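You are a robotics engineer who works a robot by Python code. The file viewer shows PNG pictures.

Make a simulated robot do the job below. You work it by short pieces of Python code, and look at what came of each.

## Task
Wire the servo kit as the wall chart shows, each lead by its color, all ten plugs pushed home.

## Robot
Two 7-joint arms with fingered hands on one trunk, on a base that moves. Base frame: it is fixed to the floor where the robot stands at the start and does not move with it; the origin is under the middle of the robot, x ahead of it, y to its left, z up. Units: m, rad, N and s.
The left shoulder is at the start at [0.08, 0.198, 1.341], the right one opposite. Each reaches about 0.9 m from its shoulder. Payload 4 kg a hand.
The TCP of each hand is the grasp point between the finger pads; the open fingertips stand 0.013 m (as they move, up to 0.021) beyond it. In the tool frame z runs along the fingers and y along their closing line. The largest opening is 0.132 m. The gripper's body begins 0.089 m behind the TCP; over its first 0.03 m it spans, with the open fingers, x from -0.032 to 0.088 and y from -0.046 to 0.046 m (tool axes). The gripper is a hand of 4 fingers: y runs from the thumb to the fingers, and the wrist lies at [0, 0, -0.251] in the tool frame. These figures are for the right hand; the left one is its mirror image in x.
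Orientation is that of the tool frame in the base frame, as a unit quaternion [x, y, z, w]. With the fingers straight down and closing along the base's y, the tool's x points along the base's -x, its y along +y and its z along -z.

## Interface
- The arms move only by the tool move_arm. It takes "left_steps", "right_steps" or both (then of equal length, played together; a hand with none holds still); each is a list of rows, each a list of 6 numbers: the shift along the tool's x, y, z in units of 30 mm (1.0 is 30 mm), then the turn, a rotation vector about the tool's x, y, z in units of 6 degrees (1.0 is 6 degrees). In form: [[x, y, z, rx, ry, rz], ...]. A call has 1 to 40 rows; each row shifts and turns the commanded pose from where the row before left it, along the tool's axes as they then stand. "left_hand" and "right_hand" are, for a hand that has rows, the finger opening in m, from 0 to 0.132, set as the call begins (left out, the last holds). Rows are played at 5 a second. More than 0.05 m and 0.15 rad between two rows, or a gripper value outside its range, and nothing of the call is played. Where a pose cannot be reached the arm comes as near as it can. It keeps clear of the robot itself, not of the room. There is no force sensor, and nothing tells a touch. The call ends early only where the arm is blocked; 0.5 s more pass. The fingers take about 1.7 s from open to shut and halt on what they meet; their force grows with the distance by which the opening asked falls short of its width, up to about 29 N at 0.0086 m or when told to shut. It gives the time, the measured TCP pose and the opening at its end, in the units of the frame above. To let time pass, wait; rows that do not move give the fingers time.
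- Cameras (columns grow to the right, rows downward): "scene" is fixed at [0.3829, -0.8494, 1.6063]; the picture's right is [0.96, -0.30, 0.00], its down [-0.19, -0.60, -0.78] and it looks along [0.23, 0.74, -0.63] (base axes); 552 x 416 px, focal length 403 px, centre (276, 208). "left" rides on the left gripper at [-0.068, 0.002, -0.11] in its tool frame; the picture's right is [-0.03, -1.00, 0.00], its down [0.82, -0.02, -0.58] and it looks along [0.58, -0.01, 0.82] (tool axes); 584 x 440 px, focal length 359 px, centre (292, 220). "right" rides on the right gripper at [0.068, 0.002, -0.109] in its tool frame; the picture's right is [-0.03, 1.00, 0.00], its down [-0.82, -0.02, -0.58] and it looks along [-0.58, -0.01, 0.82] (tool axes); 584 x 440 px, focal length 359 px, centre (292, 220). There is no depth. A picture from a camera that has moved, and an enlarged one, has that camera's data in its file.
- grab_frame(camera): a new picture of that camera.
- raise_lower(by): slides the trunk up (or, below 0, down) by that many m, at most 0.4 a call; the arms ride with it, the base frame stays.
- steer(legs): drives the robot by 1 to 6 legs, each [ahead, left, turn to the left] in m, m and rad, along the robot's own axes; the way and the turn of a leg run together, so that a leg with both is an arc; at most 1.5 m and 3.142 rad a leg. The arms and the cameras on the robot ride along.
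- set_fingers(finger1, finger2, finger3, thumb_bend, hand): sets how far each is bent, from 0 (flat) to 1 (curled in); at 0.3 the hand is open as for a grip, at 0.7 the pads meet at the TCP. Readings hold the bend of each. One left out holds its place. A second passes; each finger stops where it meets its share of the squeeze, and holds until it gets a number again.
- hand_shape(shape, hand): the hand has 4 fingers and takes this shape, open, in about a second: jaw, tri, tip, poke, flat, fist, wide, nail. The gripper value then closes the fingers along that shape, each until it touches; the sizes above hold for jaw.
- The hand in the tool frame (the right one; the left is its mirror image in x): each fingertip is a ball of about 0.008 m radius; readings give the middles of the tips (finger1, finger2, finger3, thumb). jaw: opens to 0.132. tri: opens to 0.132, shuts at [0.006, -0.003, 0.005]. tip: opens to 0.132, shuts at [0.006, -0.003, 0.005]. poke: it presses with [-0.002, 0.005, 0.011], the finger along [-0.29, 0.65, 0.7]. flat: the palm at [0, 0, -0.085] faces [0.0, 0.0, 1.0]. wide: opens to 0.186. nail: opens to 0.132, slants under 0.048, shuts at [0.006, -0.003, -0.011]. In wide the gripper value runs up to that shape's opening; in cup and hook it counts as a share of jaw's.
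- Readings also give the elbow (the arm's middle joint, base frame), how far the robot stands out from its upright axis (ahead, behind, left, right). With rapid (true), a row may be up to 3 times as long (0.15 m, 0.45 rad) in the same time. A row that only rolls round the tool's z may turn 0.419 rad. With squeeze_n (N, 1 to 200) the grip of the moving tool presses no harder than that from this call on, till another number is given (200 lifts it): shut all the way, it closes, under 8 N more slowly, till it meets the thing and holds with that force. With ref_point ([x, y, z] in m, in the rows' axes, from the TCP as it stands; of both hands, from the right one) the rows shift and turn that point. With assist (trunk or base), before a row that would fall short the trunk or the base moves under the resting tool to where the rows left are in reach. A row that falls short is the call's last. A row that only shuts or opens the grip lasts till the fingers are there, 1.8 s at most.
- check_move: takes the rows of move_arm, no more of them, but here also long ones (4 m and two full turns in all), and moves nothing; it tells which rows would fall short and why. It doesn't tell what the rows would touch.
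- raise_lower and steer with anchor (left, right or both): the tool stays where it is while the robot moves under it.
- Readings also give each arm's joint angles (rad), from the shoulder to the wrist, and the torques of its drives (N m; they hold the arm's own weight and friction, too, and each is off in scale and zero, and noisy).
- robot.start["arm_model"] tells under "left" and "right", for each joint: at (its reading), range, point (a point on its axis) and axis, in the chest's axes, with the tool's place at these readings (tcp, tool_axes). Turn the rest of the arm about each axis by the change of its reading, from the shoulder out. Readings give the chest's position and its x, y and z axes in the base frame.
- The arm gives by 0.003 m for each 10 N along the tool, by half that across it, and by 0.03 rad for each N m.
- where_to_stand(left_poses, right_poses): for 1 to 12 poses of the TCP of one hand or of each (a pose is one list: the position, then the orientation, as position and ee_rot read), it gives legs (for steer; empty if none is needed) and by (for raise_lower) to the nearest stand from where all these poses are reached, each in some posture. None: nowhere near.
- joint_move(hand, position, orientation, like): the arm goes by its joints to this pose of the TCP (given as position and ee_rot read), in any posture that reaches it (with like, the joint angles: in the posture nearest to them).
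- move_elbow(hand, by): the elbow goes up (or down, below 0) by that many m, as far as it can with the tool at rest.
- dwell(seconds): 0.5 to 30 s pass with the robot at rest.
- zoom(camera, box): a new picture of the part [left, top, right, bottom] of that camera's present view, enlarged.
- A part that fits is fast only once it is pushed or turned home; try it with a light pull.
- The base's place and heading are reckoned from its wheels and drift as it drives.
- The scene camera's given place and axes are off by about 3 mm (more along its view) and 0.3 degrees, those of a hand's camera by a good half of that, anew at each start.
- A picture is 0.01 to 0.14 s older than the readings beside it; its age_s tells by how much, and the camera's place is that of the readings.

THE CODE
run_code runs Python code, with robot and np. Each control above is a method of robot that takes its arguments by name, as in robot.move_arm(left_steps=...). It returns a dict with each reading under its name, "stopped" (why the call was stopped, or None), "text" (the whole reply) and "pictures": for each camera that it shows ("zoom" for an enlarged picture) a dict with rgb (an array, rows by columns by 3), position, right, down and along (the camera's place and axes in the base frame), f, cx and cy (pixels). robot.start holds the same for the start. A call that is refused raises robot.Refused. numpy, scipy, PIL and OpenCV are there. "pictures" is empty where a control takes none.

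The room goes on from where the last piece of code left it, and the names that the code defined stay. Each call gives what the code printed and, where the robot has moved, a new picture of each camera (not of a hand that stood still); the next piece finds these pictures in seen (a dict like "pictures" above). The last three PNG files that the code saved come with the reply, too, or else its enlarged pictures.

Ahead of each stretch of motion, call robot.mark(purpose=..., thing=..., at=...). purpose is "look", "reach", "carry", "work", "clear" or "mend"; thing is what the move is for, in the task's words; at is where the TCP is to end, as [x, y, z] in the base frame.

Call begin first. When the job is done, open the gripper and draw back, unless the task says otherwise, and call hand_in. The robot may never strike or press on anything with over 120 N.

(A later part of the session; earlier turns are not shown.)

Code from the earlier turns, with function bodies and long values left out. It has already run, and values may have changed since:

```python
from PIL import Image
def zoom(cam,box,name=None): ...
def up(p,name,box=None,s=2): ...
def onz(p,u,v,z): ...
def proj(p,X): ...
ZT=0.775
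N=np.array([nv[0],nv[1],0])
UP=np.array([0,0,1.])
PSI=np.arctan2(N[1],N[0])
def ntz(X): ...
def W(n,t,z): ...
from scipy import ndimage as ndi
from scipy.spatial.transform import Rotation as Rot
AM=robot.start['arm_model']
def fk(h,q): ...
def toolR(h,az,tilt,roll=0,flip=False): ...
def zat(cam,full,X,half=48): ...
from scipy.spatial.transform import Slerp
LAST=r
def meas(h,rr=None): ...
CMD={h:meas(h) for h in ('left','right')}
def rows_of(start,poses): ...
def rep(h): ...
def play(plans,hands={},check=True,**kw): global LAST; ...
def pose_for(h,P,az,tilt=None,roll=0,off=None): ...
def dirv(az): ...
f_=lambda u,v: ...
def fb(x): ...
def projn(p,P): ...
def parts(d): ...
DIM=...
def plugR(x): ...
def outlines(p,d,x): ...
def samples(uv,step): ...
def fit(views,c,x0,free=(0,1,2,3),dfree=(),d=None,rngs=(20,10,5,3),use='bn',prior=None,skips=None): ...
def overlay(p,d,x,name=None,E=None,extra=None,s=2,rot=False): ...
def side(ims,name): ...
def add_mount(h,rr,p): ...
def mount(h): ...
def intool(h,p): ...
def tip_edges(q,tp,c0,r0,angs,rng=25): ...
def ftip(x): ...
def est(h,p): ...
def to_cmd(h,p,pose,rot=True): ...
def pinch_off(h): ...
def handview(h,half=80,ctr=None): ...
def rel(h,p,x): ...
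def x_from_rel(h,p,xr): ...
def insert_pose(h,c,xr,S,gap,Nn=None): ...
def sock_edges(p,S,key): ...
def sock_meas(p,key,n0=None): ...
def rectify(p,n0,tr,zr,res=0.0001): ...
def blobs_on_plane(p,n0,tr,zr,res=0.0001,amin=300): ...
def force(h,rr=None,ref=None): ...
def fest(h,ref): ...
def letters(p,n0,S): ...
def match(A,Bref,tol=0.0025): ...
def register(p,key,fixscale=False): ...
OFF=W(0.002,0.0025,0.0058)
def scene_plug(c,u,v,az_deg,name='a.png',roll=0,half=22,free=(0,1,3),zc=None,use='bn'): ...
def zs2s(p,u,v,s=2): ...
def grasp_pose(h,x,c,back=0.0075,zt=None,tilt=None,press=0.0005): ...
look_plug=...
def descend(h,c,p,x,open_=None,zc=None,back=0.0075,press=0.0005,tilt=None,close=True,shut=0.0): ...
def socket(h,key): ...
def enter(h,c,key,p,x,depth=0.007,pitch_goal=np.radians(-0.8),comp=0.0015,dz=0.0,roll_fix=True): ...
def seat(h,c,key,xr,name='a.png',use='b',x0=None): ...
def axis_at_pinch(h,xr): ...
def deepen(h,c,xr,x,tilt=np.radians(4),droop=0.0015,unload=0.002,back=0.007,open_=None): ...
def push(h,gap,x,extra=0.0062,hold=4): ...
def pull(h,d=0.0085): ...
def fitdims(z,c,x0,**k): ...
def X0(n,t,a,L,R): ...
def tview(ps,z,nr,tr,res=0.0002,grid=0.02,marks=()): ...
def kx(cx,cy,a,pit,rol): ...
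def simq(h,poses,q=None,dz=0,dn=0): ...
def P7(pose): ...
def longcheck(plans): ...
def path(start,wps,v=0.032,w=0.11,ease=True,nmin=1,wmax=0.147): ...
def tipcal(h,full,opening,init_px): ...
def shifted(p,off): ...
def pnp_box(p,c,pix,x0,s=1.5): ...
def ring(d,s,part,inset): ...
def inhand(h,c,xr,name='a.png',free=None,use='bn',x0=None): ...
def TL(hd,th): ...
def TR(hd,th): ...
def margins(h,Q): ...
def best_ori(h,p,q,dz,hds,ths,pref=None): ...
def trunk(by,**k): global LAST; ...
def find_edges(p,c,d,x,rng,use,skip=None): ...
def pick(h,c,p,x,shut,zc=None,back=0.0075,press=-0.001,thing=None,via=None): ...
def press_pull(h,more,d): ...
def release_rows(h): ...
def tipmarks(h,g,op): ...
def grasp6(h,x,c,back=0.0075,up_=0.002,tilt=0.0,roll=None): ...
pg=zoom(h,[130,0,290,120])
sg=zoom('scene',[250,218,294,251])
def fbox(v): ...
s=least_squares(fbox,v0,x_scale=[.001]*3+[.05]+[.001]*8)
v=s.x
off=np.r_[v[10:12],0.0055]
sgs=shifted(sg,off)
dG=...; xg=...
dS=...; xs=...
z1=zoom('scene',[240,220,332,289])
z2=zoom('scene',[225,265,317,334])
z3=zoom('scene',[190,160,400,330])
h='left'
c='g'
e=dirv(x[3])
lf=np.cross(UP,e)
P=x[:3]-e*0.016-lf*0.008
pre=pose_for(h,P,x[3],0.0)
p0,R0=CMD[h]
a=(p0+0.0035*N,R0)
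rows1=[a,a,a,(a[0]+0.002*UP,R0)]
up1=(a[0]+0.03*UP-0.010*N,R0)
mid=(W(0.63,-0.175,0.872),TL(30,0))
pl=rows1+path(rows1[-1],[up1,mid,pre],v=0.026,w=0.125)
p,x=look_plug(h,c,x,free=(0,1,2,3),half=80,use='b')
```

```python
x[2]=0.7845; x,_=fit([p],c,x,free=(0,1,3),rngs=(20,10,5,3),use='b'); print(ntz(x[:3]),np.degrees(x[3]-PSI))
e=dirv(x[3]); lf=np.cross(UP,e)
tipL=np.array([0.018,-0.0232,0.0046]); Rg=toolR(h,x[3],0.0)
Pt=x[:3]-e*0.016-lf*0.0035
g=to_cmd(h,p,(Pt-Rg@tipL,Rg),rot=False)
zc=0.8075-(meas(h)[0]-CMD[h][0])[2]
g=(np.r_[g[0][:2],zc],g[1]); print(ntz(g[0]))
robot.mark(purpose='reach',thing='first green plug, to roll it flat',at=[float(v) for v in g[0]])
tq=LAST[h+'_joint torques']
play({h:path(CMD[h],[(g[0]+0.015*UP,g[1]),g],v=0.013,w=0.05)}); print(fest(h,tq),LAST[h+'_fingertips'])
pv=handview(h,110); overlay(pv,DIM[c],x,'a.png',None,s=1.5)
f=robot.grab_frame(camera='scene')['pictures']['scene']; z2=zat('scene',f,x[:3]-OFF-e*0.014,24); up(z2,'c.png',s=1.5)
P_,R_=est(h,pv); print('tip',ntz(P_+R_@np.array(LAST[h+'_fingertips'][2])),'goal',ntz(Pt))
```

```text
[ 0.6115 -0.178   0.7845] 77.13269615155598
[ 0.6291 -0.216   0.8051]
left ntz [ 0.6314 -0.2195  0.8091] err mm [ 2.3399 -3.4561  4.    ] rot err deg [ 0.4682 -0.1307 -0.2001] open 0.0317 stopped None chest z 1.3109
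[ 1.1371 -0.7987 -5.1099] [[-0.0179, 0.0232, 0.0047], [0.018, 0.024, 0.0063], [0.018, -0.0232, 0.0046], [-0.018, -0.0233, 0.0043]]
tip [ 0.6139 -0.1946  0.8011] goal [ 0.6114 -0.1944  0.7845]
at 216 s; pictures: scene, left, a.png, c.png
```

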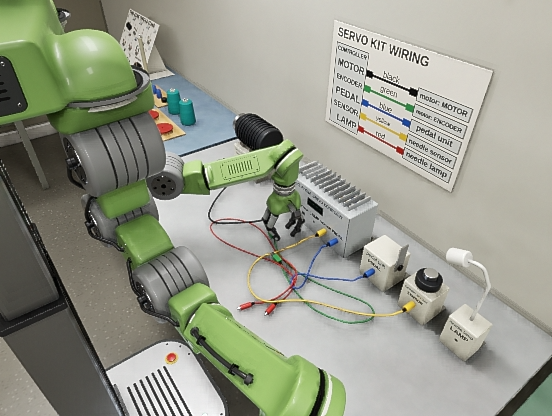

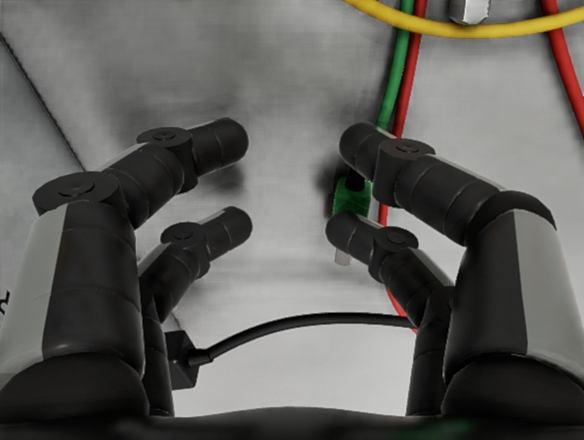

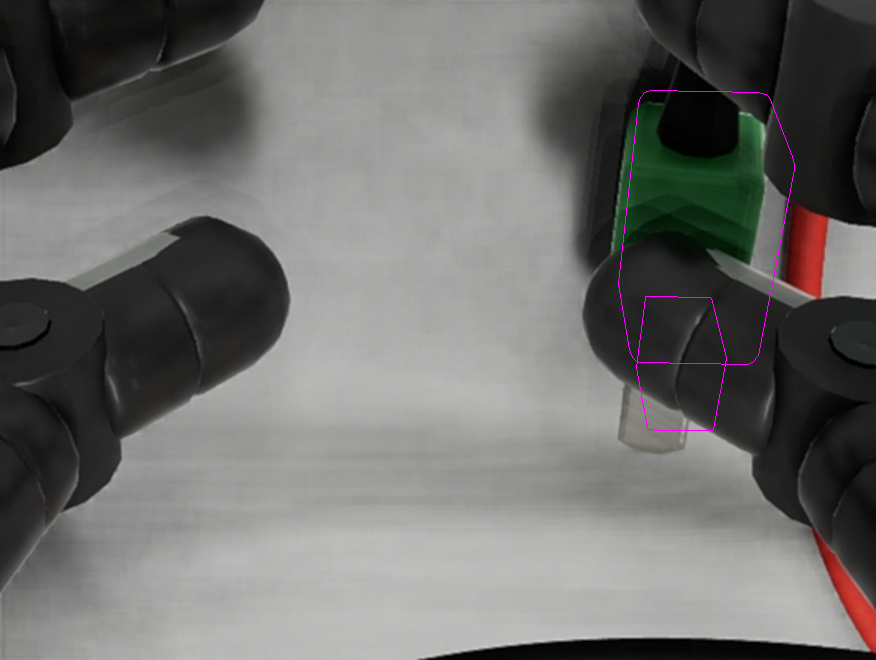

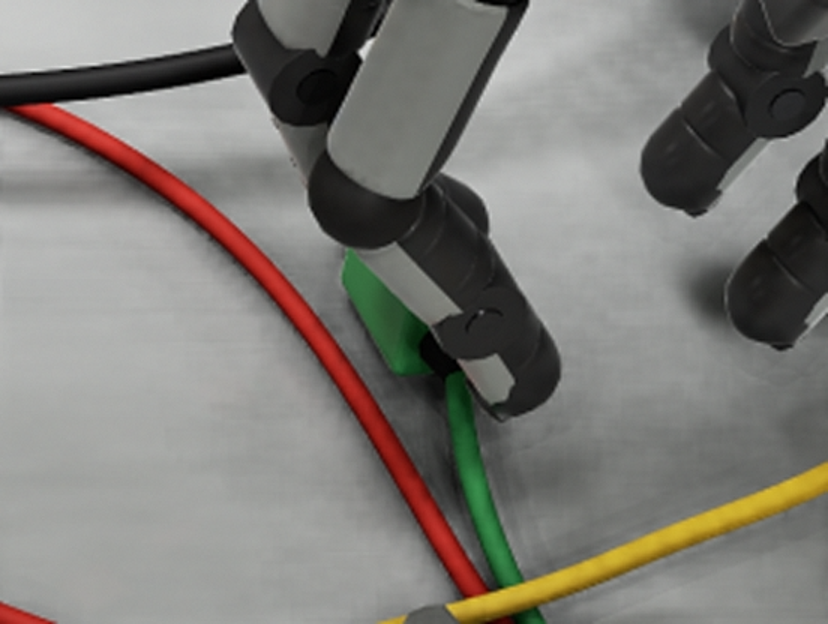

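```python
p0,R0=CMD[h]
robot.mark(purpose='work',thing='first green plug, roll it a quarter turn',at=[float(v) for v in p0-lf*0.014])
play({h:[(p0-lf*0.014*(i+1)/4,R0) for i in range(4)]}); print(fest(h,tq),LAST[h+'_fingertips'])
pv=zoom(h,[220,130,420,280]); overlay(pv,DIM[c],x,'a.png',None,s=1.5)
f=robot.grab_frame(camera='scene')['pictures']['scene']; z2=zat('scene',f,x[:3]-OFF-e*0.014,24); up(z2,'c.png',s=1.5)
```

```text
left ntz [ 0.6452 -0.219   0.8064] err mm [2.4465 0.1599 1.3   ] rot err deg [ 0.1996  0.1125 -0.2001] open 0.0314 stopped None chest z 1.309
[-0.8336  1.0746 -0.0017] [[-0.0179, 0.0232, 0.0047], [0.018, 0.024, 0.0063], [0.0181, -0.0247, 0.0063], [-0.018, -0.0233, 0.0043]]
at 217 s; pictures: scene, left, a.png, c.png
```

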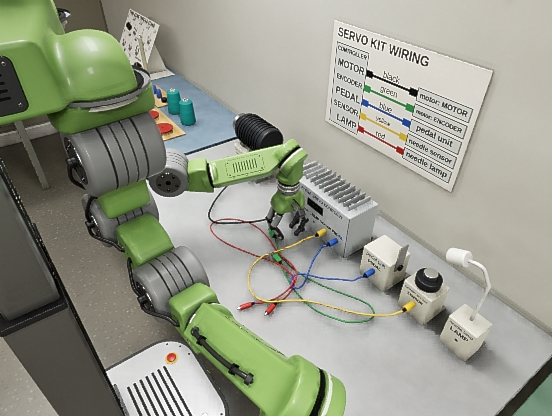

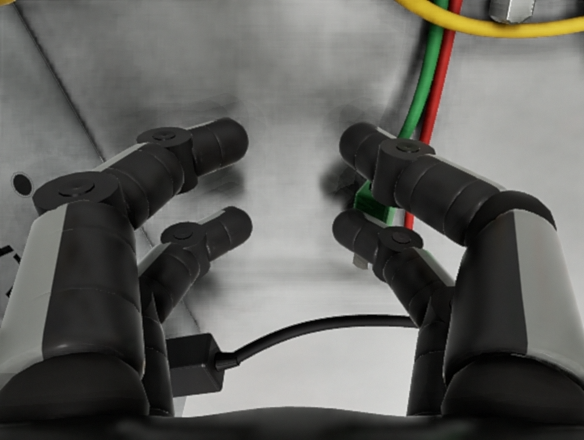

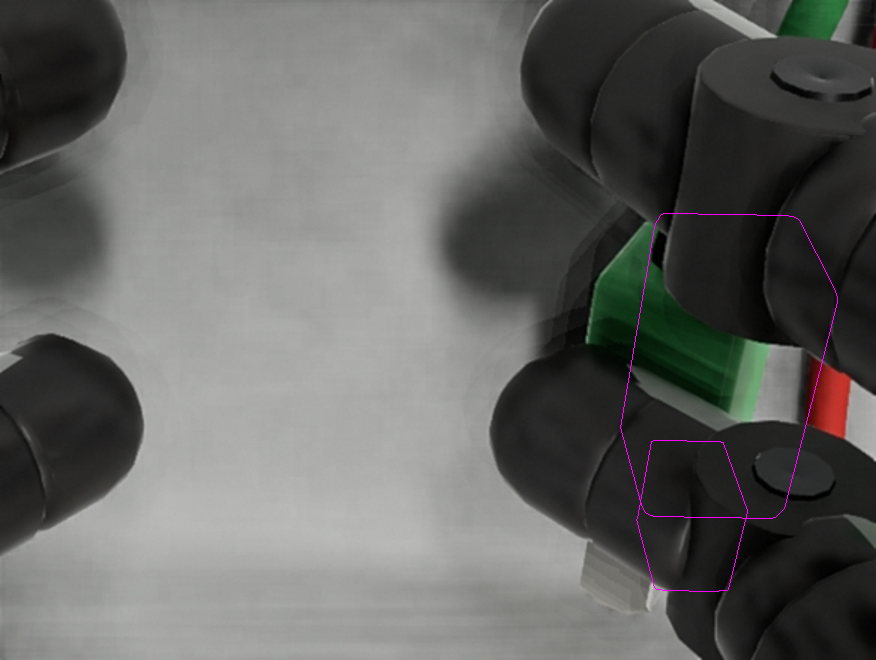

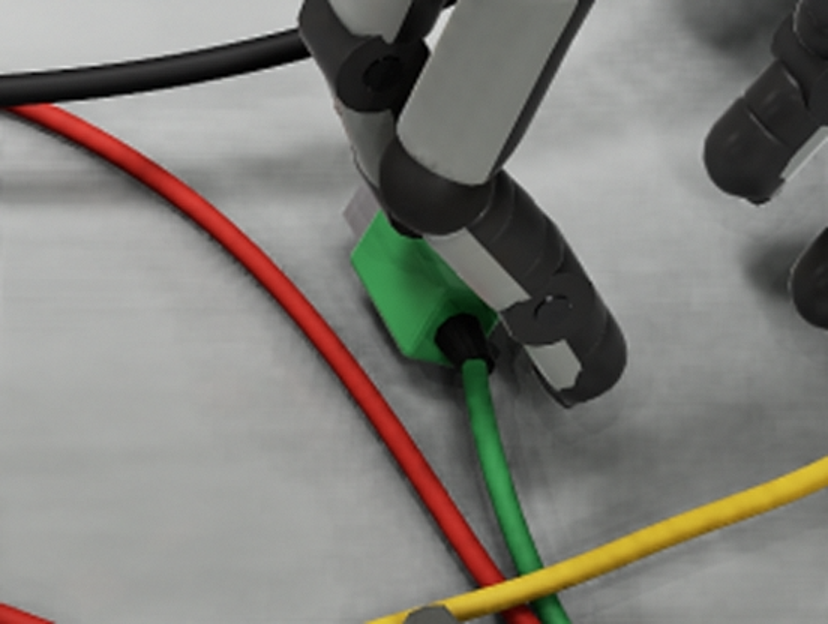

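```python
p0,R0=CMD[h]
tipR=np.array([0.018,0.024,0.0063])
Pt=x[:3]-e*0.016-lf*0.002
g=to_cmd(h,pv,(Pt-Rg@tipR,Rg),rot=False)
g=(np.r_[g[0][:2],0.8065],g[1]); print(ntz(g[0]),ntz(p0))
hov=(g[0]+0.016*UP-lf*0.004,g[1])
robot.mark(purpose='mend',thing='first green plug, to roll it flat',at=[float(v) for v in g[0]])
play({h:path(CMD[h],[(p0+0.012*UP+0.002*lf,R0),((p0+hov[0])/2+0.010*UP,R0),hov],v=0.016)})
pv=zoom(h,[150,110,350,260]); overlay(pv,DIM[c],x,'a.png',None,s=1.5)
f=robot.grab_frame(camera='scene')['pictures']['scene']; z2=zat('scene',f,x[:3]-OFF-e*0.014,24); up(z2,'c.png',s=1.5)
print(LAST[h+'_fingertips'])
```

```text
[ 0.5806 -0.2051  0.8065] [ 0.6427 -0.2191  0.8051]
left ntz [ 0.5856 -0.2071  0.8251] err mm [ 1.0986 -1.0971  2.6   ] rot err deg [ 0.1561 -0.0436 -0.2001] open 0.0317 stopped None chest z 1.309
[[-0.0179, 0.0232, 0.0047], [0.018, 0.024, 0.0063], [0.0181, -0.0238, 0.0053], [-0.018, -0.0233, 0.0043]]
at 219 s; pictures: scene, left, a.png, c.png
```

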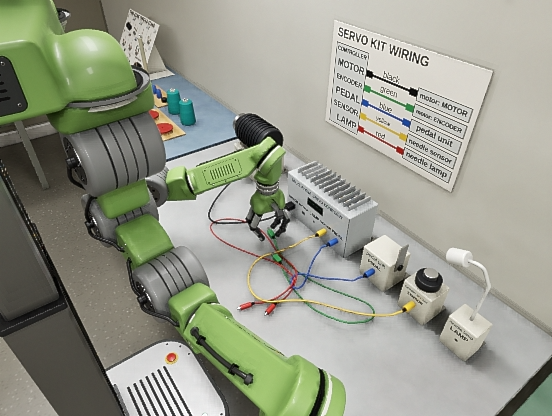

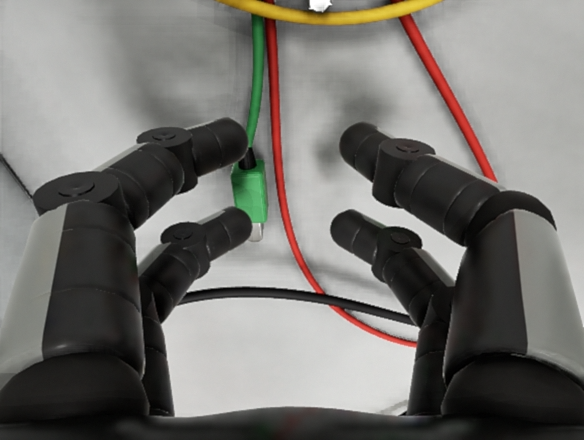

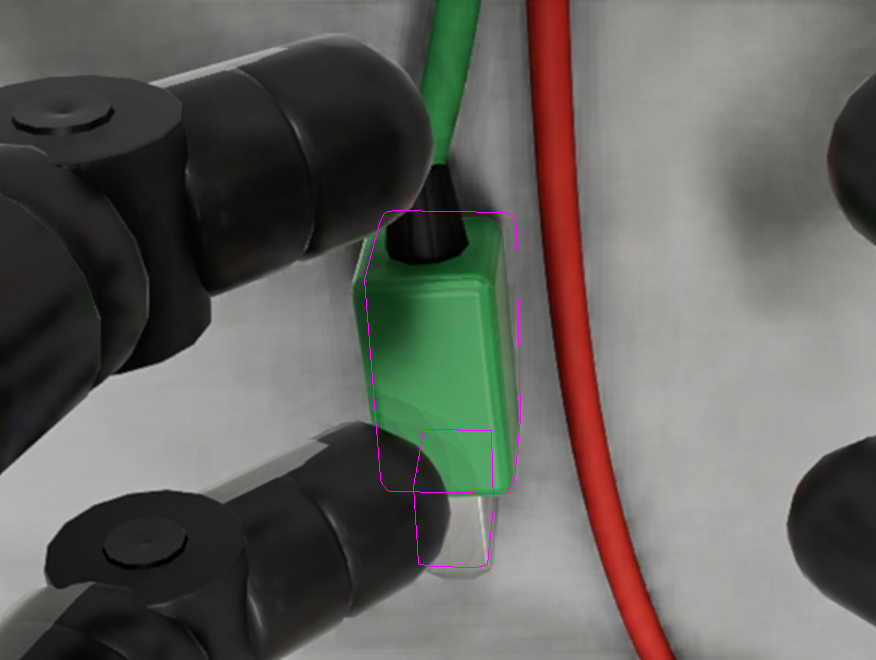

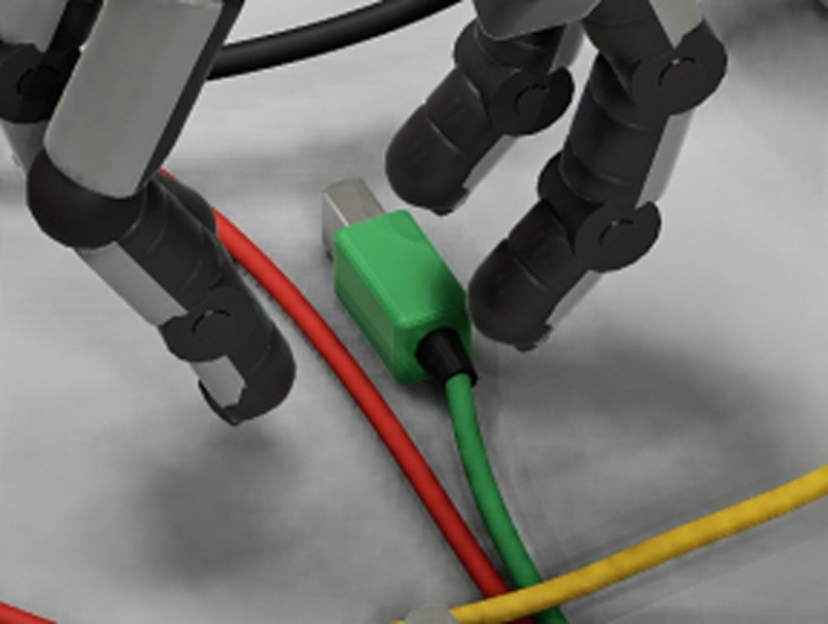

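```python
x,_=fit([pv],c,x,free=(0,1,3),rngs=(15,8,5,3),use='b'); print(ntz(x[:3]),np.degrees(x[3]-PSI),fit.rms)
e=dirv(x[3]); lf=np.cross(UP,e); Rg=CMD[h][1]
Pt=x[:3]-e*0.016-lf*0.001
P_,R_=est(h,pv); d_=Pt-(P_+R_@tipR); print(ntz(d_))
g=(np.r_[(CMD[h][0]+d_)[:2],0.8058],Rg); print(ntz(g[0]))
robot.mark(purpose='work',thing='first green plug, roll it a quarter turn',at=[float(v) for v in g[0]-lf*0.023])
tq=LAST[h+'_joint torques']
pl=[(g[0]+0.009*UP,Rg),(g[0]+0.003*UP,Rg),g,g]+[(g[0]-lf*0.023*(i+1)/6,Rg) for i in range(6)]
play({h:pl}); print(fest(h,tq),LAST[h+'_fingertips'])
pv=zoom(h,[150,110,350,260]); overlay(pv,DIM[c],x,'a.png',None,s=1.5)
f=robot.grab_frame(camera='scene')['pictures']['scene']; z2=zat('scene',f,x[:3]-OFF-e*0.014,24); up(z2,'c.png',s=1.5)
```

```text
[ 0.6118 -0.1775  0.7845] 79.86025873483662 0.3195875396681487
[-0.0032  0.0012 -0.03  ]
[ 0.5813 -0.2048  0.8058]
left ntz [ 0.6056 -0.2096  0.8071] err mm [ 1.7166 -0.6995  1.3   ] rot err deg [ 0.1561 -0.0436 -0.2001] open 0.0323 stopped None chest z 1.3089
[-1.2959  0.911   2.9892] [[-0.0179, 0.0232, 0.0047], [0.0174, 0.0244, 0.0047], [0.0181, -0.0238, 0.0053], [-0.018, -0.0233, 0.0043]]
at 221 s; pictures: scene, left, a.png, c.png
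```

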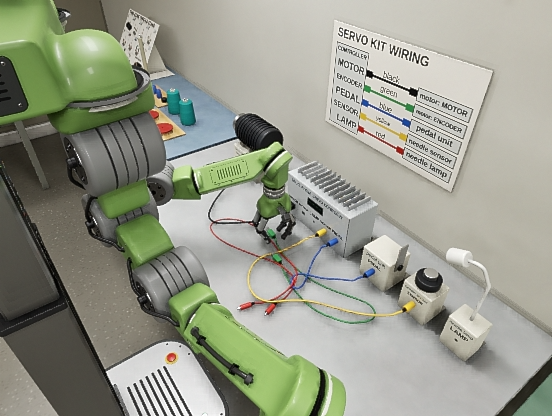

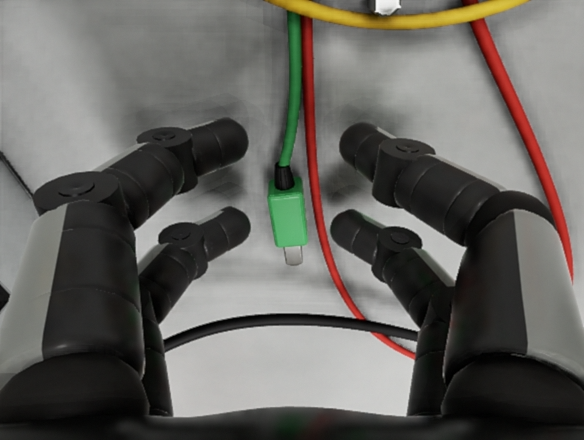

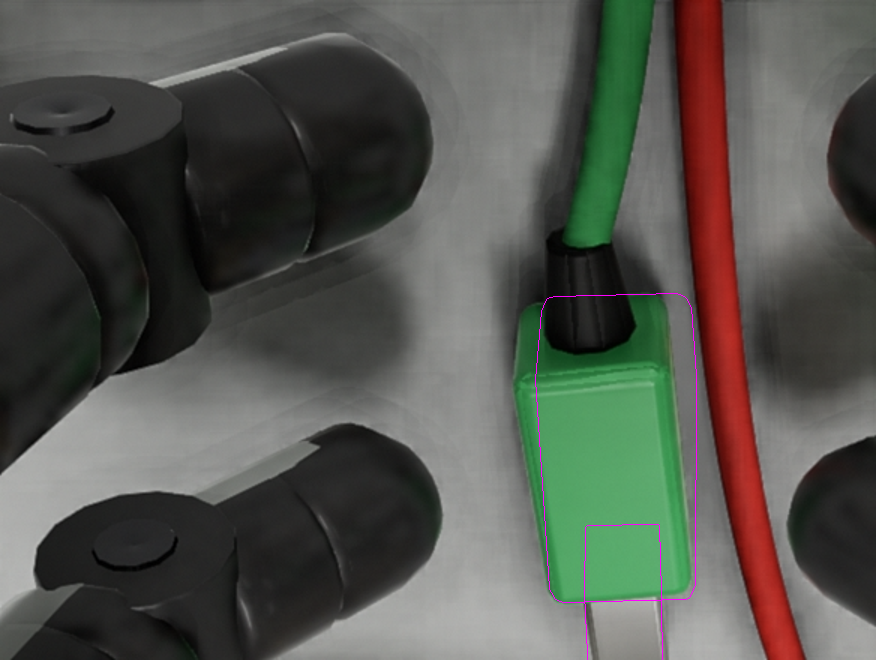

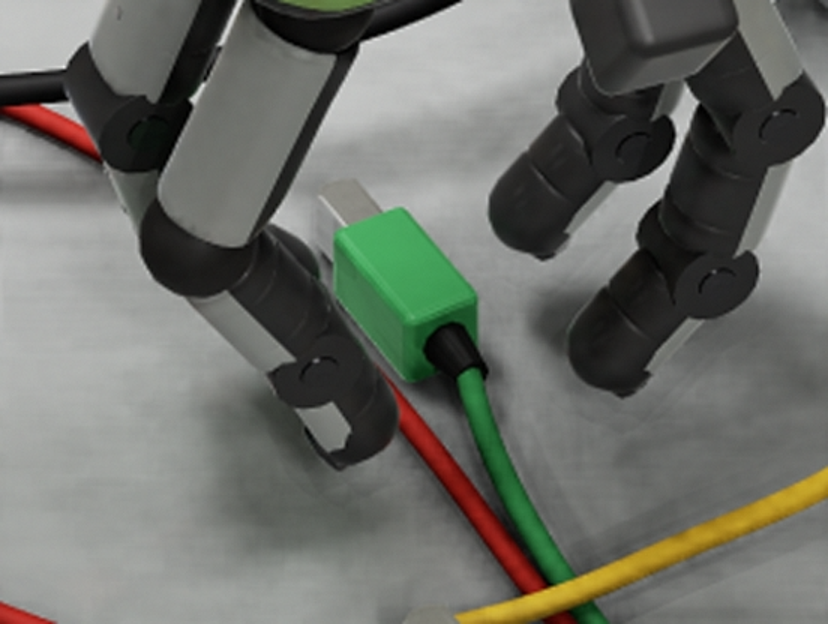

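```python
pv=handview(h,100)
x,_=fit([pv],c,x,free=(0,1,3),rngs=(25,15,8,5,3),use='b'); print(ntz(x[:3]),np.degrees(x[3]-PSI),fit.rms); overlay(pv,DIM[c],x,'b.png',fit.E[0],s=1.2)
e=dirv(x[3]); lf=np.cross(UP,e); p0,Rg=CMD[h]
tipR=np.array([0.018,0.0095,0.005])
Pt=x[:3]-e*0.015-lf*0.0022
P_,R_=est(h,pv); d_=Pt-(P_+R_@tipR); print(ntz(d_))
g=(np.r_[(p0+d_)[:2],0.8056],Rg); print(ntz(g[0]))
robot.mark(purpose='mend',thing='first green plug, roll it a quarter turn',at=[float(v) for v in g[0]-lf*0.025])
tq=LAST[h+'_joint torques']
pl=[(p0+0.006*UP,Rg),((p0+g[0])/2+0.009*UP,Rg),(g[0]+0.009*UP,Rg),(g[0]+0.005*UP,Rg),(g[0]+0.001*UP,Rg),g]+[(g[0]-lf*0.014*(i+1)/4,Rg) for i in range(4)]
play({h:pl},{h:0.003}); print(fest(h,tq),LAST[h+'_fingertips'])
pv=handview(h,100,ctr=np.array([0.012,0,0.012])); overlay(pv,DIM[c],x,'a.png',None,s=1.5)
f=robot.grab_frame(camera='scene')['pictures']['scene']; z2=zat('scene',f,x[:3]-OFF-e*0.014,24); up(z2,'c.png',s=1.5)
```

```text
[ 0.6121 -0.1778  0.7845] 83.55815378174282 1.1825286553198708
[-0.0059  0.0019 -0.0125]
[ 0.598  -0.2069  0.8056]
left ntz [ 0.6147 -0.2099  0.8083] err mm [ 2.7669 -1.4159  2.7   ] rot err deg [ 0.3993  0.225  -0.2001] open 0.0042 stopped None chest z 1.309
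[ 2.6444 -0.4931 -4.3727] [[-0.0175, 0.0087, 0.0041], [0.0177, 0.0122, 0.0067], [0.0174, -0.0102, 0.0047], [-0.0184, -0.0096, 0.0054]]
at 224 s; pictures: scene, left, b.png, a.png, c.png
```

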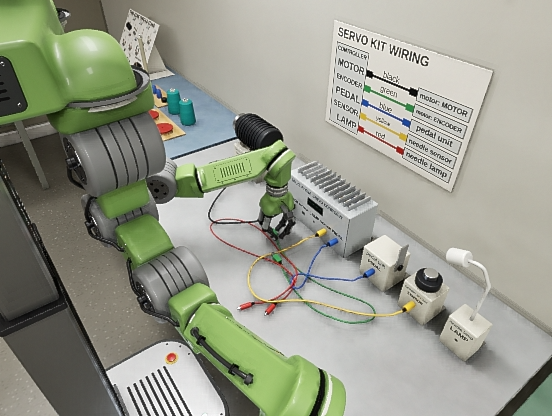

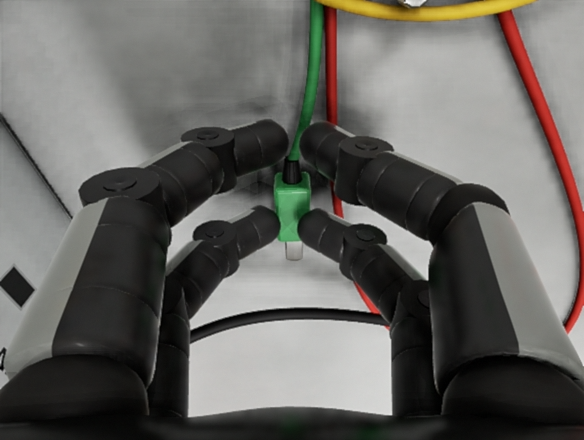

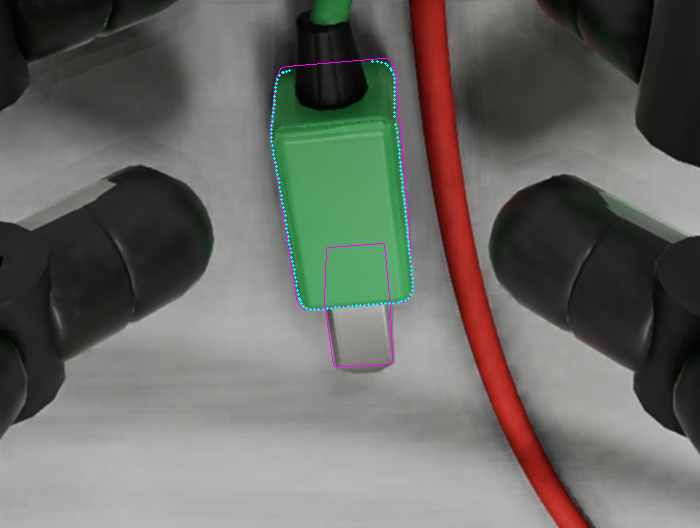

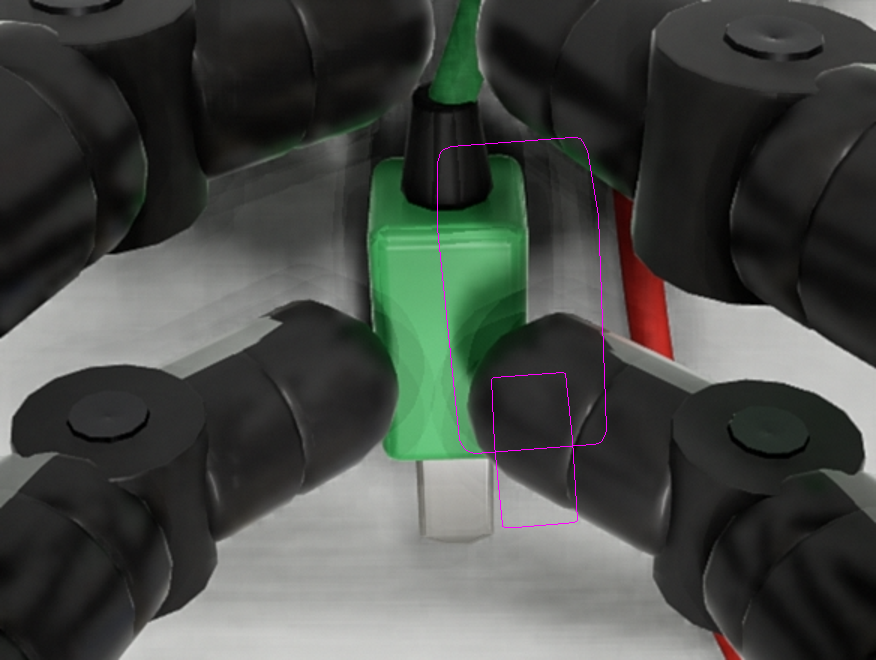

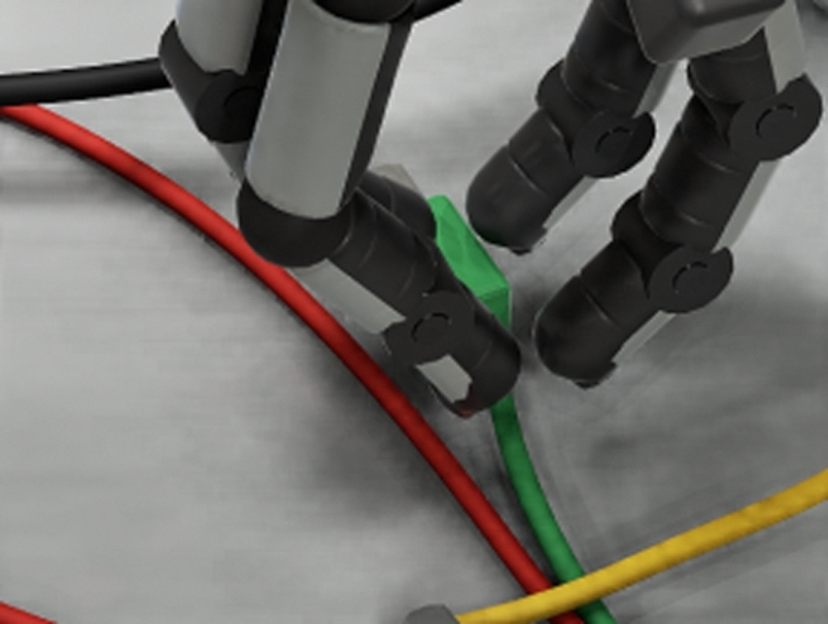

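```python
x[:3]-=lf*0.006; x[3]-=np.radians(3)
x,_=fit([pv],c,x,free=(0,1,3),rngs=(15,8,5,3),use='b'); print(ntz(x[:3]),np.degrees(x[3]-PSI),fit.rms, rel(h,pv,x)[0])
zs=zat('scene',f,x[:3]-OFF+W(0.012,-0.03,0.012),13)
im=np.asarray(zs['rgb']).astype(float); Image.fromarray((255*(im/255)**0.6).astype('uint8')).resize((1104,832),Image.BICUBIC).save('c.png')
zh=handview(h,49,ctr=np.array([0.018,0.004,0.005]))
im=np.asarray(zh['rgb']).astype(float); Image.fromarray((255*(im/255)**0.6).astype('uint8')).resize((1168,880),Image.BICUBIC).save('a.png')
ft=intool(h,zh)
for tp in LAST[h+'_fingertips'][1:3]: print(np.array(proj(ft,np.array(tp)))*2, np.array(proj(ft,np.array(tp)+[0,0,.009]))*2,np.array(proj(ft,np.array(tp)+[0,0.004,0]))*2)
P_,R_=est(h,pv); off=np.r_[v[10:12],0.0055]
for tp in LAST[h+'_fingertips'][:2]:
    X=P_+R_@np.array(tp)-off; print('scene',np.array(proj(zs,X))*2,np.array(proj(zs,X-0.009*UP))*2,np.array(proj(zs,X-0.009*UP-lf*0.004))*2)
```

```text
[ 0.62   -0.1781  0.7845] 80.57431345989517 0.515687910714206 [ 0.0313 -0.0019  0.0189]
[346.3454 406.7006] [364.585  253.3632] [227.5764 404.4117]
[1013.4749  448.66  ] [999.2093 291.7655] [893.7648 446.3654]
scene [550.7227 541.7783] [549.9729 613.07  ] [587.4155 598.6809]
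scene [438.3235 316.6113] [438.1097 387.3184] [474.8385 373.5354]
at 224 s; pictures: c.png, a.png
```

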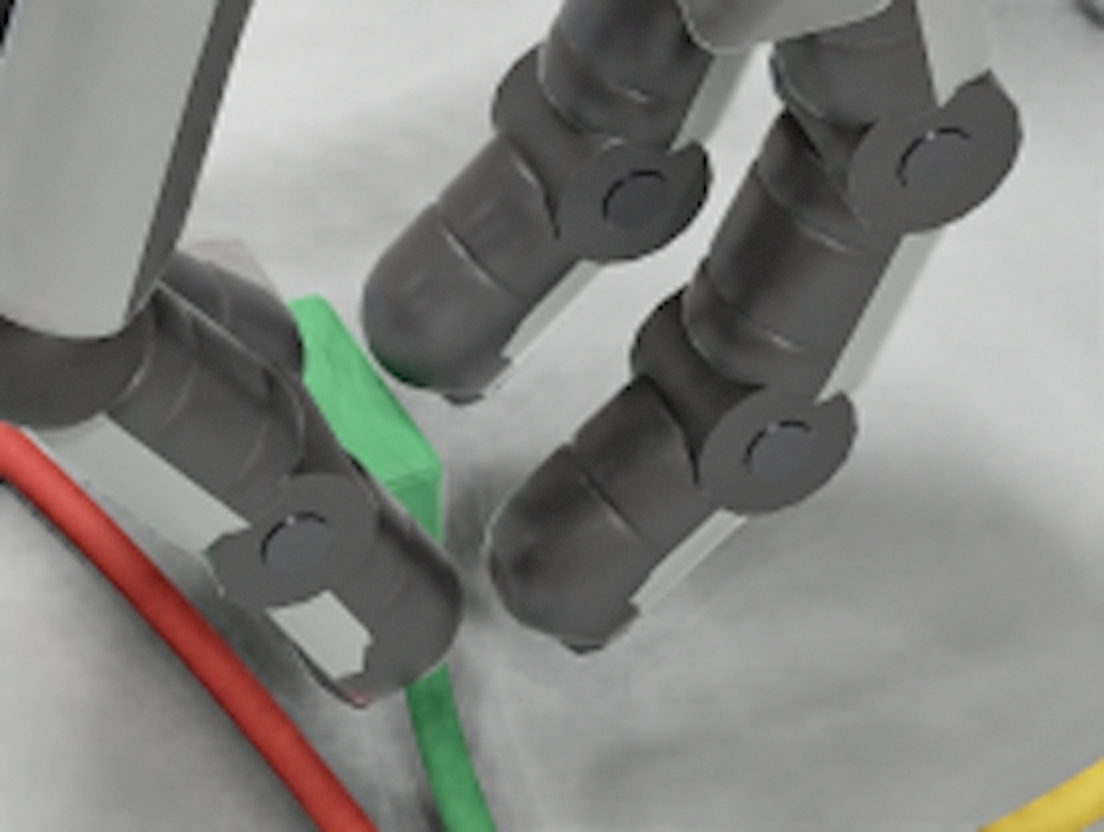

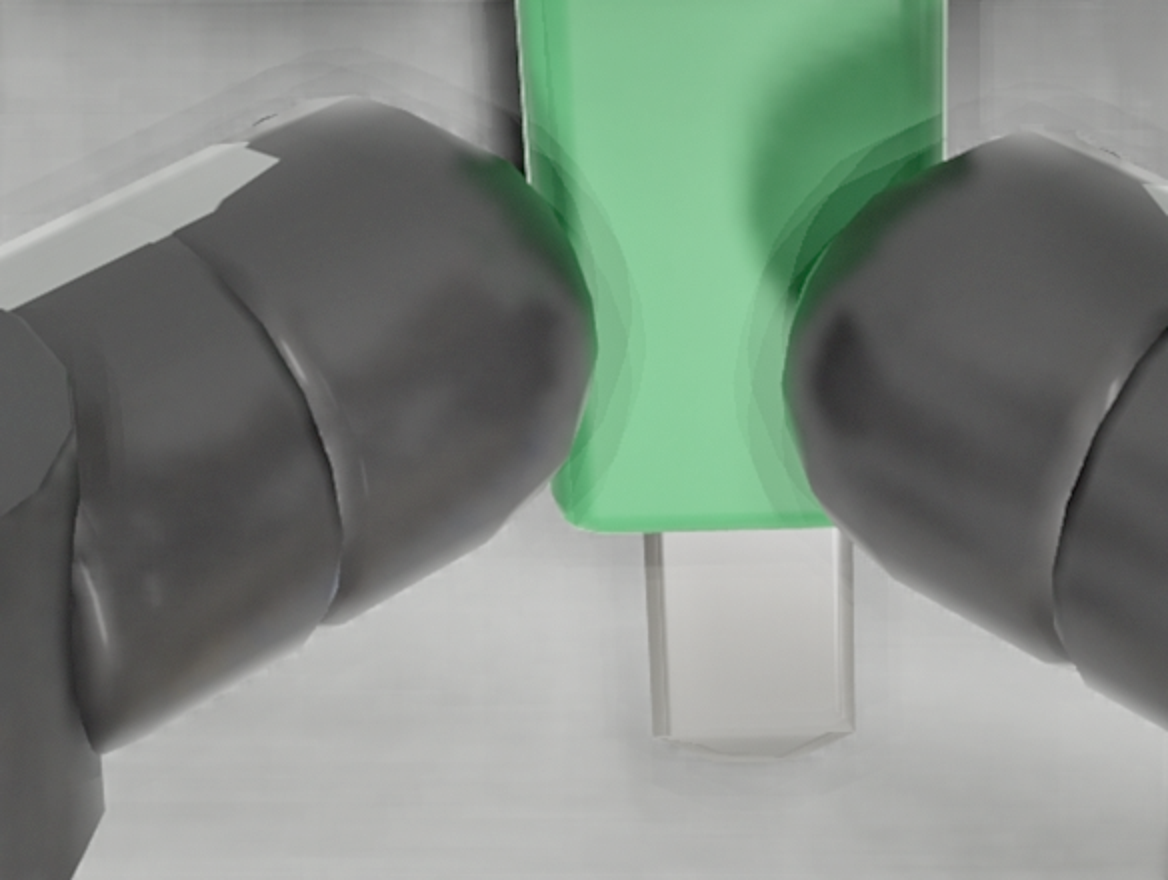

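```python
def rear_off(h): return np.array([0.018 if h=='right' else -0.018,0,0.005])
def handover_poses(Ph,A,B,az=PSI,rollA=45,tiltB=0.0):
    e=dirv(az); sA=-1 if A=='left' else 1
    RA=toolR(A,az,0.0,np.radians(sA*rollA)); RB=toolR(B,az,tiltB,np.radians(-sA*(90-rollA)))
    return (Ph+e*0.008-RA@(rear_off(A)+[0,0,0.002]),RA),(Ph-e*0.0205-RB@pinch_off(B),RB)
Ph=W(0.60,-0.20,0.865)
gA,gB=handover_poses(Ph,'left','right')
print(ntz(gA[0]),ntz(gA[1][:,2]),ntz(gB[0]),ntz(gB[1][:,2]))
pB=(gB[0]-gB[1][:,2]*0.05,gB[1])
plA=path(CMD['left'],[(CMD['left'][0]+0.05*UP,CMD['left'][1]),gA]); plB=path(CMD['right'],[(W(0.48,-0.60,0.94),TR(-10,0)),pB],v=0.04)
print(len(plA),len(plB),margins('left',simq('left',plA)),margins('right',simq('right',plB)))
n=max(len(plA),len(plB)); plA=plA+[gA]*(n-len(plA)); plB=plB+[pB]*(n-len(plB))+path(pB,[gB],v=0.0125,ease=False)
longcheck({'left':plA,'right':plB})
print(simq('left',plA)[-1].round(2),simq('right',plB)[-1].round(2))
```

```text
[ 0.626  -0.1951  0.8699] [-0.     -0.7071 -0.7071] [ 0.5615 -0.2035  0.8685] [ 0.      0.7071 -0.7071]
18 20 (array([1.36, 1.34, 0.15, 0.62, 0.02, 0.31, 0.51]), np.float64(56.8)) (array([0.44, 0.56, 0.08, 0.45, 0.02, 0.02, 2.29]), np.float64(12.7))
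left hand would fall short: row 13, 14, 15, 16, 17, 18 (row 13: joint 5 at its end (1 is at the shoulder); short by 0.002 m and 0.105 rad; another posture of the arm reaches the last pose; with assist the robot looks for a place from which the rows are in reach)
right hand would fall short: row 20, 21, 22, 23, 24 (row 20: joint 5 at its end (1 is at the shoulder); short by 0.015 m and 0.035 rad; another posture of the arm reaches the last pose; with assist the robot looks for a place from which the rows are in reach)
[-0.13  0.49 -0.31  1.85  2.84  2.51  0.96 56.75] [-0.    0.33 -0.37  2.08  2.84  2.61  0.83 38.26]
at 224 s; pictures: scene
```

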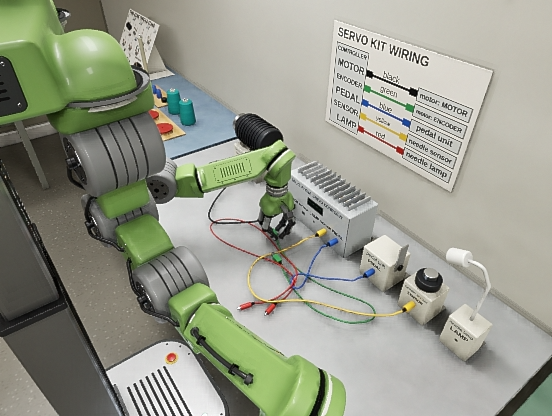

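```python
for hh in ('left','right'): print(hh,np.round(AM[hh]['range'],2).tolist(),np.round(LAST[hh+'_joint angles'],2), ntz(np.array(LAST[hh+'_elbow'])))
def feas(h,pose,q0=None):
    pl=path(CMD[h],[((CMD[h][0]+pose[0])/2+0.04*UP+0.03*N,Slerp([0,1],Rot.from_matrix([CMD[h][1],pose[1]]))(0.5).as_matrix()),pose],v=0.045,w=0.14,ease=False)
    Q=simq(h,pl); lo,hi=np.array(AM[h]['range']).T; m=np.minimum(Q[-1,:7]-lo,hi-Q[-1,:7]); return (-Q[-1,7] if Q[-1,7]>1 else m.min()),int(m.argmin())+1
for hh in ('left','right'):
    print(hh)
    for hd in (-90,-60,-30,0,30,60,90):
        row=[]
        for ro in (-75,-60,-45,-30,-15,0,15,30,45,60,75):
            R=toolR(hh,PSI+np.radians(hd),0,np.radians(ro)); m,j=feas(hh,(W(0.58,-0.2,0.87),R)); row.append(f'{m:6.2f}/{j}' if m>-1 else '    x   ')
        print(f'{hd:4d}',' '.join(row))
```

```text
left [[-1.87, 1.87], [-1.15, 2.16], [-0.45, 1.66], [0.03, 2.57], [-2.86, 2.86], [-2.86, 2.86], [-3.0, 3.0]] [-0.51  0.42  0.01  1.4   2.29  2.31  2.57] [ 0.3479 -0.0628  1.0189]
right [[-1.87, 1.87], [-1.15, 2.16], [-0.45, 1.66], [0.03, 2.57], [-2.86, 2.86], [-2.86, 2.86], [-3.0, 3.0]] [ 1.49 -0.38  1.47  0.85  2.15  2.51 -0.29] [ 0.2099 -0.48    1.1092]
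left
 -90     x        x        x      0.09/6   0.10/6   0.27/6   0.56/6   0.69/5   0.68/4   0.64/3   0.57/3
 -60     x        x      0.02/6   0.02/6   0.07/6   0.23/6   0.42/6   0.61/6   0.77/6   0.76/3   0.69/3
 -30     x        x      0.04/5   0.17/6   0.16/6   0.19/6   0.24/6   0.29/6   0.33/6   0.35/6   0.36/6
   0     x        x        x      0.05/5   0.33/6   0.15/6   0.06/6   0.05/6   0.09/6     x        x   
  30     x        x        x      0.05/5   0.46/5   0.11/6   0.02/6   0.02/6     x        x        x   
  60     x        x      0.09/5   0.31/5   0.53/6   0.08/6   0.02/6   0.03/6     x        x        x   
  90     x        x        x        x      0.23/7   0.06/6   0.04/6   0.02/6     x        x        x   
right
 -90     x        x      0.04/6   0.04/6   0.07/6   0.17/6   0.32/7     x        x        x        x   
 -60     x        x        x      0.04/6   0.08/6   0.19/6   0.51/6   0.26/5     x        x        x   
 -30     x        x      0.05/6   0.07/6   0.10/6   0.21/6   0.44/5   0.03/5     x        x        x   
   0     x      0.11/6   0.13/6   0.20/6   0.26/6   0.32/6   0.38/6   0.03/5     x        x        x   
  30   0.33/4   0.49/6   0.52/6   0.53/6   0.49/6   0.42/6   0.29/6   0.22/5   0.02/5     x        x   
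  60   0.82/1   0.75/2   0.68/3   0.57/3   0.51/3   0.49/6   0.25/6   0.20/6   0.16/4     x        x   
  90   0.61/2   0.53/2   0.52/2   0.55/5   0.49/3   0.45/3   0.24/6   0.18/4   0.08/6     x        x
at 224 s; pictures: none, as the robot has not moved
```

```python
def toolP(h,hd,pit,ro,tl=0):
    # plug frame (heading hd, nose up by pit), hand rolled ro about plug axis, extra own tilt tl
    Rp=Rot.from_euler('ZYX',[PSI+np.radians(hd),-np.radians(pit),np.radians(ro)]).as_matrix()
    return Rp@toolR(h,0.0,np.radians(tl))
for pos in (W(0.60,-0.18,0.88),):
  for pit in (15,30,45):
    for hh in ('left','right'):
      print('pit',pit,hh)
      for hd in (-30,-15,0,15,30):
        row=[]
        for ro in ((-75,-60,-45,-30,-15) if hh=='left' else (15,30,45,60,75)):
            m,j=feas(hh,(pos,toolP(hh,hd,pit,ro))); row.append(f'{m:6.2f}/{j}' if m>-1 else '    x   ')
        print(f'{hd:4d}',' '.join(row))
```

```text
pit 15 left
 -30     x        x        x      0.03/5   0.29/5
 -15     x        x        x        x      0.30/5
   0     x        x        x        x      0.35/5
  15     x        x        x      0.02/5   0.45/5
  30     x        x        x      0.16/5   0.57/5
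pit 15 right
 -30   0.53/5   0.14/5     x        x        x   
 -15   0.39/5   0.02/5     x        x        x   
   0   0.29/5     x        x        x        x   
  15   0.23/5     x        x        x        x   
  30   0.22/5   0.02/5     x        x        x   
pit 30 left
 -30     x        x        x        x        x   
 -15     x        x        x        x      0.08/5
   0     x        x        x        x      0.25/5
  15     x        x        x      0.02/5   0.47/5
  30     x        x        x      0.30/5   0.59/3
pit 30 right
 -30   0.67/5   0.29/5     x        x        x   
 -15   0.44/5   0.02/5     x        x        x   
   0   0.21/5     x        x        x        x   
  15   0.03/5     x        x        x        x   
  30     x        x        x        x        x   
pit 45 left
 -30     x        x        x        x        x   
 -15     x        x        x        x        x   
   0     x        x        x        x      0.22/5
  15     x        x        x      0.08/5   0.50/4
  30     x        x        x      0.46/3   0.53/3
pit 45 right
 -30   0.75/7   0.54/5   0.02/5     x        x   
 -15   0.58/5   0.10/5     x        x        x   
   0   0.21/5     x        x        x        x   
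  15     x        x        x        x        x   
  30     x        x        x        x        x
at 224 s; pictures: none, as the robot has not moved
```

```python
fh=robot.grab_frame(camera='left')['pictures']['left']
img=np.asarray(fh['rgb']).astype(float).mean(2)
pts=[(u+.5,300+np.argmin(ndi.gaussian_filter1d(img[300:345,u],2))+.5) for u in range(205,370,20)]
zsb=shifted(S0b,off) if False else None
zb=zoom('scene',[225,175,305,235]); up(zb,'b.png',s=1.5)
for z_ in (0.80,0.81,0.82):
    print(z_,[tuple(np.round(ntz(onz(fh,u,v_,z_))[:2],3)) for u,v_ in pts[::2]])
def hpair(Ph,hd,rollA,A='left',B='right',tiltB=0):
    e=dirv(PSI+np.radians(hd))
    RA=toolP(A,hd,0,rollA); RB=toolP(B,hd,0,rollA-90 if A=='left' else rollA+90,tiltB)
    return (Ph+e*0.0073-RA@(rear_off(A)+[0,0,0.001]),RA),(Ph-e*0.0205-RB@pinch_off(B),RB)
for Ph in (W(0.60,-0.12,0.885),W(0.60,-0.16,0.885)):
  for hd in (45,60,75,90):
    for ra in (0,10):
        gA,gB=hpair(Ph,hd,ra); print(ntz(Ph),hd,ra,feas('left',gA),feas('right',gB))
```

```text
0.8 [(np.float64(0.674), np.float64(-0.138)), (np.float64(0.652), np.float64(-0.142)), (np.float64(0.632), np.float64(-0.142)), (np.float64(0.613), np.float64(-0.138)), (np.float64(0.594), np.float64(-0.132))]
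0.81 [(np.float64(0.668), np.float64(-0.15)), (np.float64(0.648), np.float64(-0.154)), (np.float64(0.629), np.float64(-0.154)), (np.float64(0.612), np.float64(-0.15)), (np.float64(0.594), np.float64(-0.144))]
0.82 [(np.float64(0.662), np.float64(-0.162)), (np.float64(0.643), np.float64(-0.166)), (np.float64(0.627), np.float64(-0.165)), (np.float64(0.611), np.float64(-0.162)), (np.float64(0.595), np.float64(-0.157))]
[ 0.6   -0.12   0.885] 45 0 (np.float64(0.021566771991534672), 6) (np.float64(0.27552206635532595), 4)
[ 0.6   -0.12   0.885] 45 10 (np.float64(0.020000000000000018), 6) (np.float64(0.43641474323296936), 4)
[ 0.6   -0.12   0.885] 60 0 (np.float64(0.030250803325450715), 6) (np.float64(0.6876652880665716), 4)
[ 0.6   -0.12   0.885] 60 10 (np.float64(0.024841483213603244), 6) (np.float64(0.7359126838392858), 1)
[ 0.6   -0.12   0.885] 75 0 (np.float64(0.031539301541076536), 6) (np.float64(0.7628201554937399), 1)
[ 0.6   -0.12   0.885] 75 10 (np.float64(0.025187407721755317), 6) (np.float64(0.7747104202808239), 1)
[ 0.6   -0.12   0.885] 90 0 (np.float64(0.0311392068655576), 6) (np.float64(0.7736344117101712), 3)
[ 0.6   -0.12   0.885] 90 10 (np.float64(0.026814186994884803), 6) (np.float64(0.7122262996519548), 2)
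[ 0.6   -0.16   0.885] 45 0 (np.float64(0.020000000000000018), 6) (np.float64(0.42782484714986146), 4)
[ 0.6   -0.16   0.885] 45 10 (np.float64(0.021303071300327048), 6) (np.float64(0.5716154852310771), 6)
[ 0.6   -0.16   0.885] 60 0 (np.float64(0.02366765024749551), 6) (np.float64(0.7723992877958912), 1)
[ 0.6   -0.16   0.885] 60 10 (np.float64(0.026630806725988165), 6) (np.float64(0.7834844531647804), 1)
[ 0.6   -0.16   0.885] 75 0 (np.float64(0.03424381400495102), 6) (np.float64(0.7927433719581642), 2)
[ 0.6   -0.16   0.885] 75 10 (np.float64(0.029835177695881843), 6) (np.float64(0.7096066255068354), 2)
[ 0.6   -0.16   0.885] 90 0 (np.float64(0.020000000000000018), 6) (np.float64(0.7156382235098016), 2)
[ 0.6   -0.16   0.885] 90 10 (np.float64(0.020000000000000018), 6) (np.float64(0.6351382069984689), 2)
at 224 s; pictures: b.png
```

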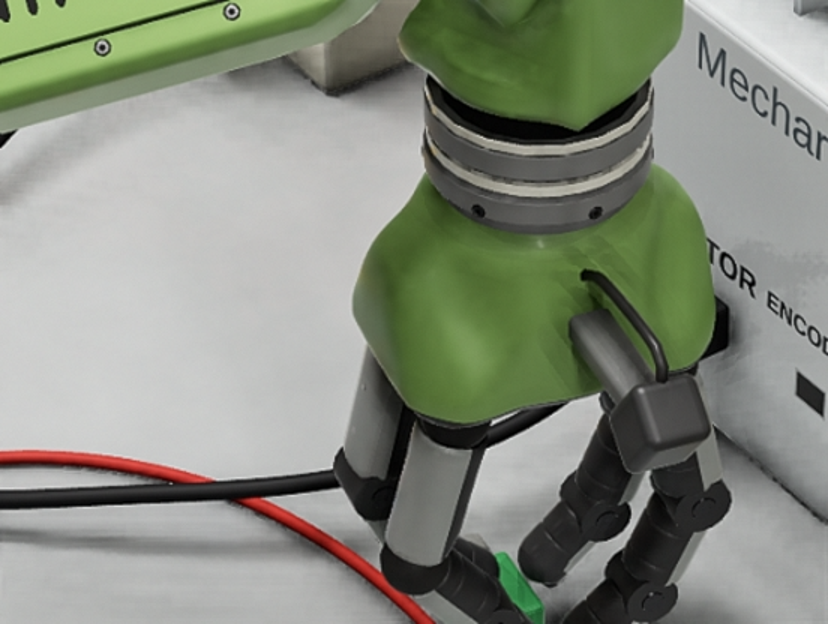

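```python
Ph=W(0.615,-0.13,0.892)
gA,gB=hpair(Ph,80,0,tiltB=3)
pB=(gB[0]-gB[1][:,2]*0.05,gB[1])
R0=CMD['right'][1]; sl=Slerp([0,1],Rot.from_matrix([R0,pB[1]]))
plB=path(CMD['right'],[(W(0.47,-0.62,0.95),sl(0.3).as_matrix()),(W(0.56,-0.38,0.935),sl(0.7).as_matrix()),pB],v=0.042,w=0.13)
plA=path(CMD['left'],[(CMD['left'][0]+0.05*UP,CMD['left'][1]),gA])
print(len(plA),len(plB),margins('left',simq('left',plA)),margins('right',simq('right',plB)))
n=max(len(plA),len(plB)); plA=plA+[gA]*(n-len(plA)); plB2=plB+[pB]*(n-len(plB))+path(pB,[gB],v=0.0125,ease=False)
longcheck({'left':plA,'right':plB2})
print(simq('left',plA)[-1].round(2),simq('right',plB2)[-1].round(2))
pc=np.array(LAST['chest position']);Rc=np.array(LAST['chest axes']).T
for q in simq('right',plB2)[::4]:
    P,Rr,pts,axs=fk('right',q[:7]); print([np.round(ntz(pc+Rc@a),2).tolist() for a in (pts[3],pts[5],P)])
```

```text
6 23 (array([1.36, 1.24, 0.5 , 1.09, 0.65, 0.02, 0.51]), np.float64(0.1)) (array([0.44, 0.23, 0.19, 0.56, 0.48, 0.38, 1.67]), np.float64(0.1))
right hand would fall short: row 12 (row 12: the arm would meet the robot's body; short by 0.022 m and 0.087 rad; another posture of the arm reaches the last pose; with assist the robot looks for a place from which the rows are in reach)
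[-0.29  0.09  0.62  1.34  1.87  2.84  1.97  0.01] [-0.99 -0.36  0.47  1.26  1.1   1.34  1.42  0.  ]
[[0.21, -0.47, 1.1], [0.26, -0.76, 1.18], [0.26, -0.77, 0.93]]
[[0.21, -0.4, 1.07], [0.34, -0.64, 1.19], [0.38, -0.7, 0.94]]
[[0.15, -0.35, 1.04], [0.39, -0.5, 1.16], [0.48, -0.61, 0.95]]
[[0.09, -0.4, 1.03], [0.38, -0.34, 1.08], [0.54, -0.47, 0.94]]
[[0.13, -0.45, 1.02], [0.34, -0.23, 1.0], [0.56, -0.34, 0.93]]
[[0.18, -0.42, 1.0], [0.31, -0.16, 0.92], [0.56, -0.21, 0.9]]
[[0.19, -0.39, 0.99], [0.33, -0.13, 0.89], [0.58, -0.16, 0.89]]
at 224 s; pictures: scene
```

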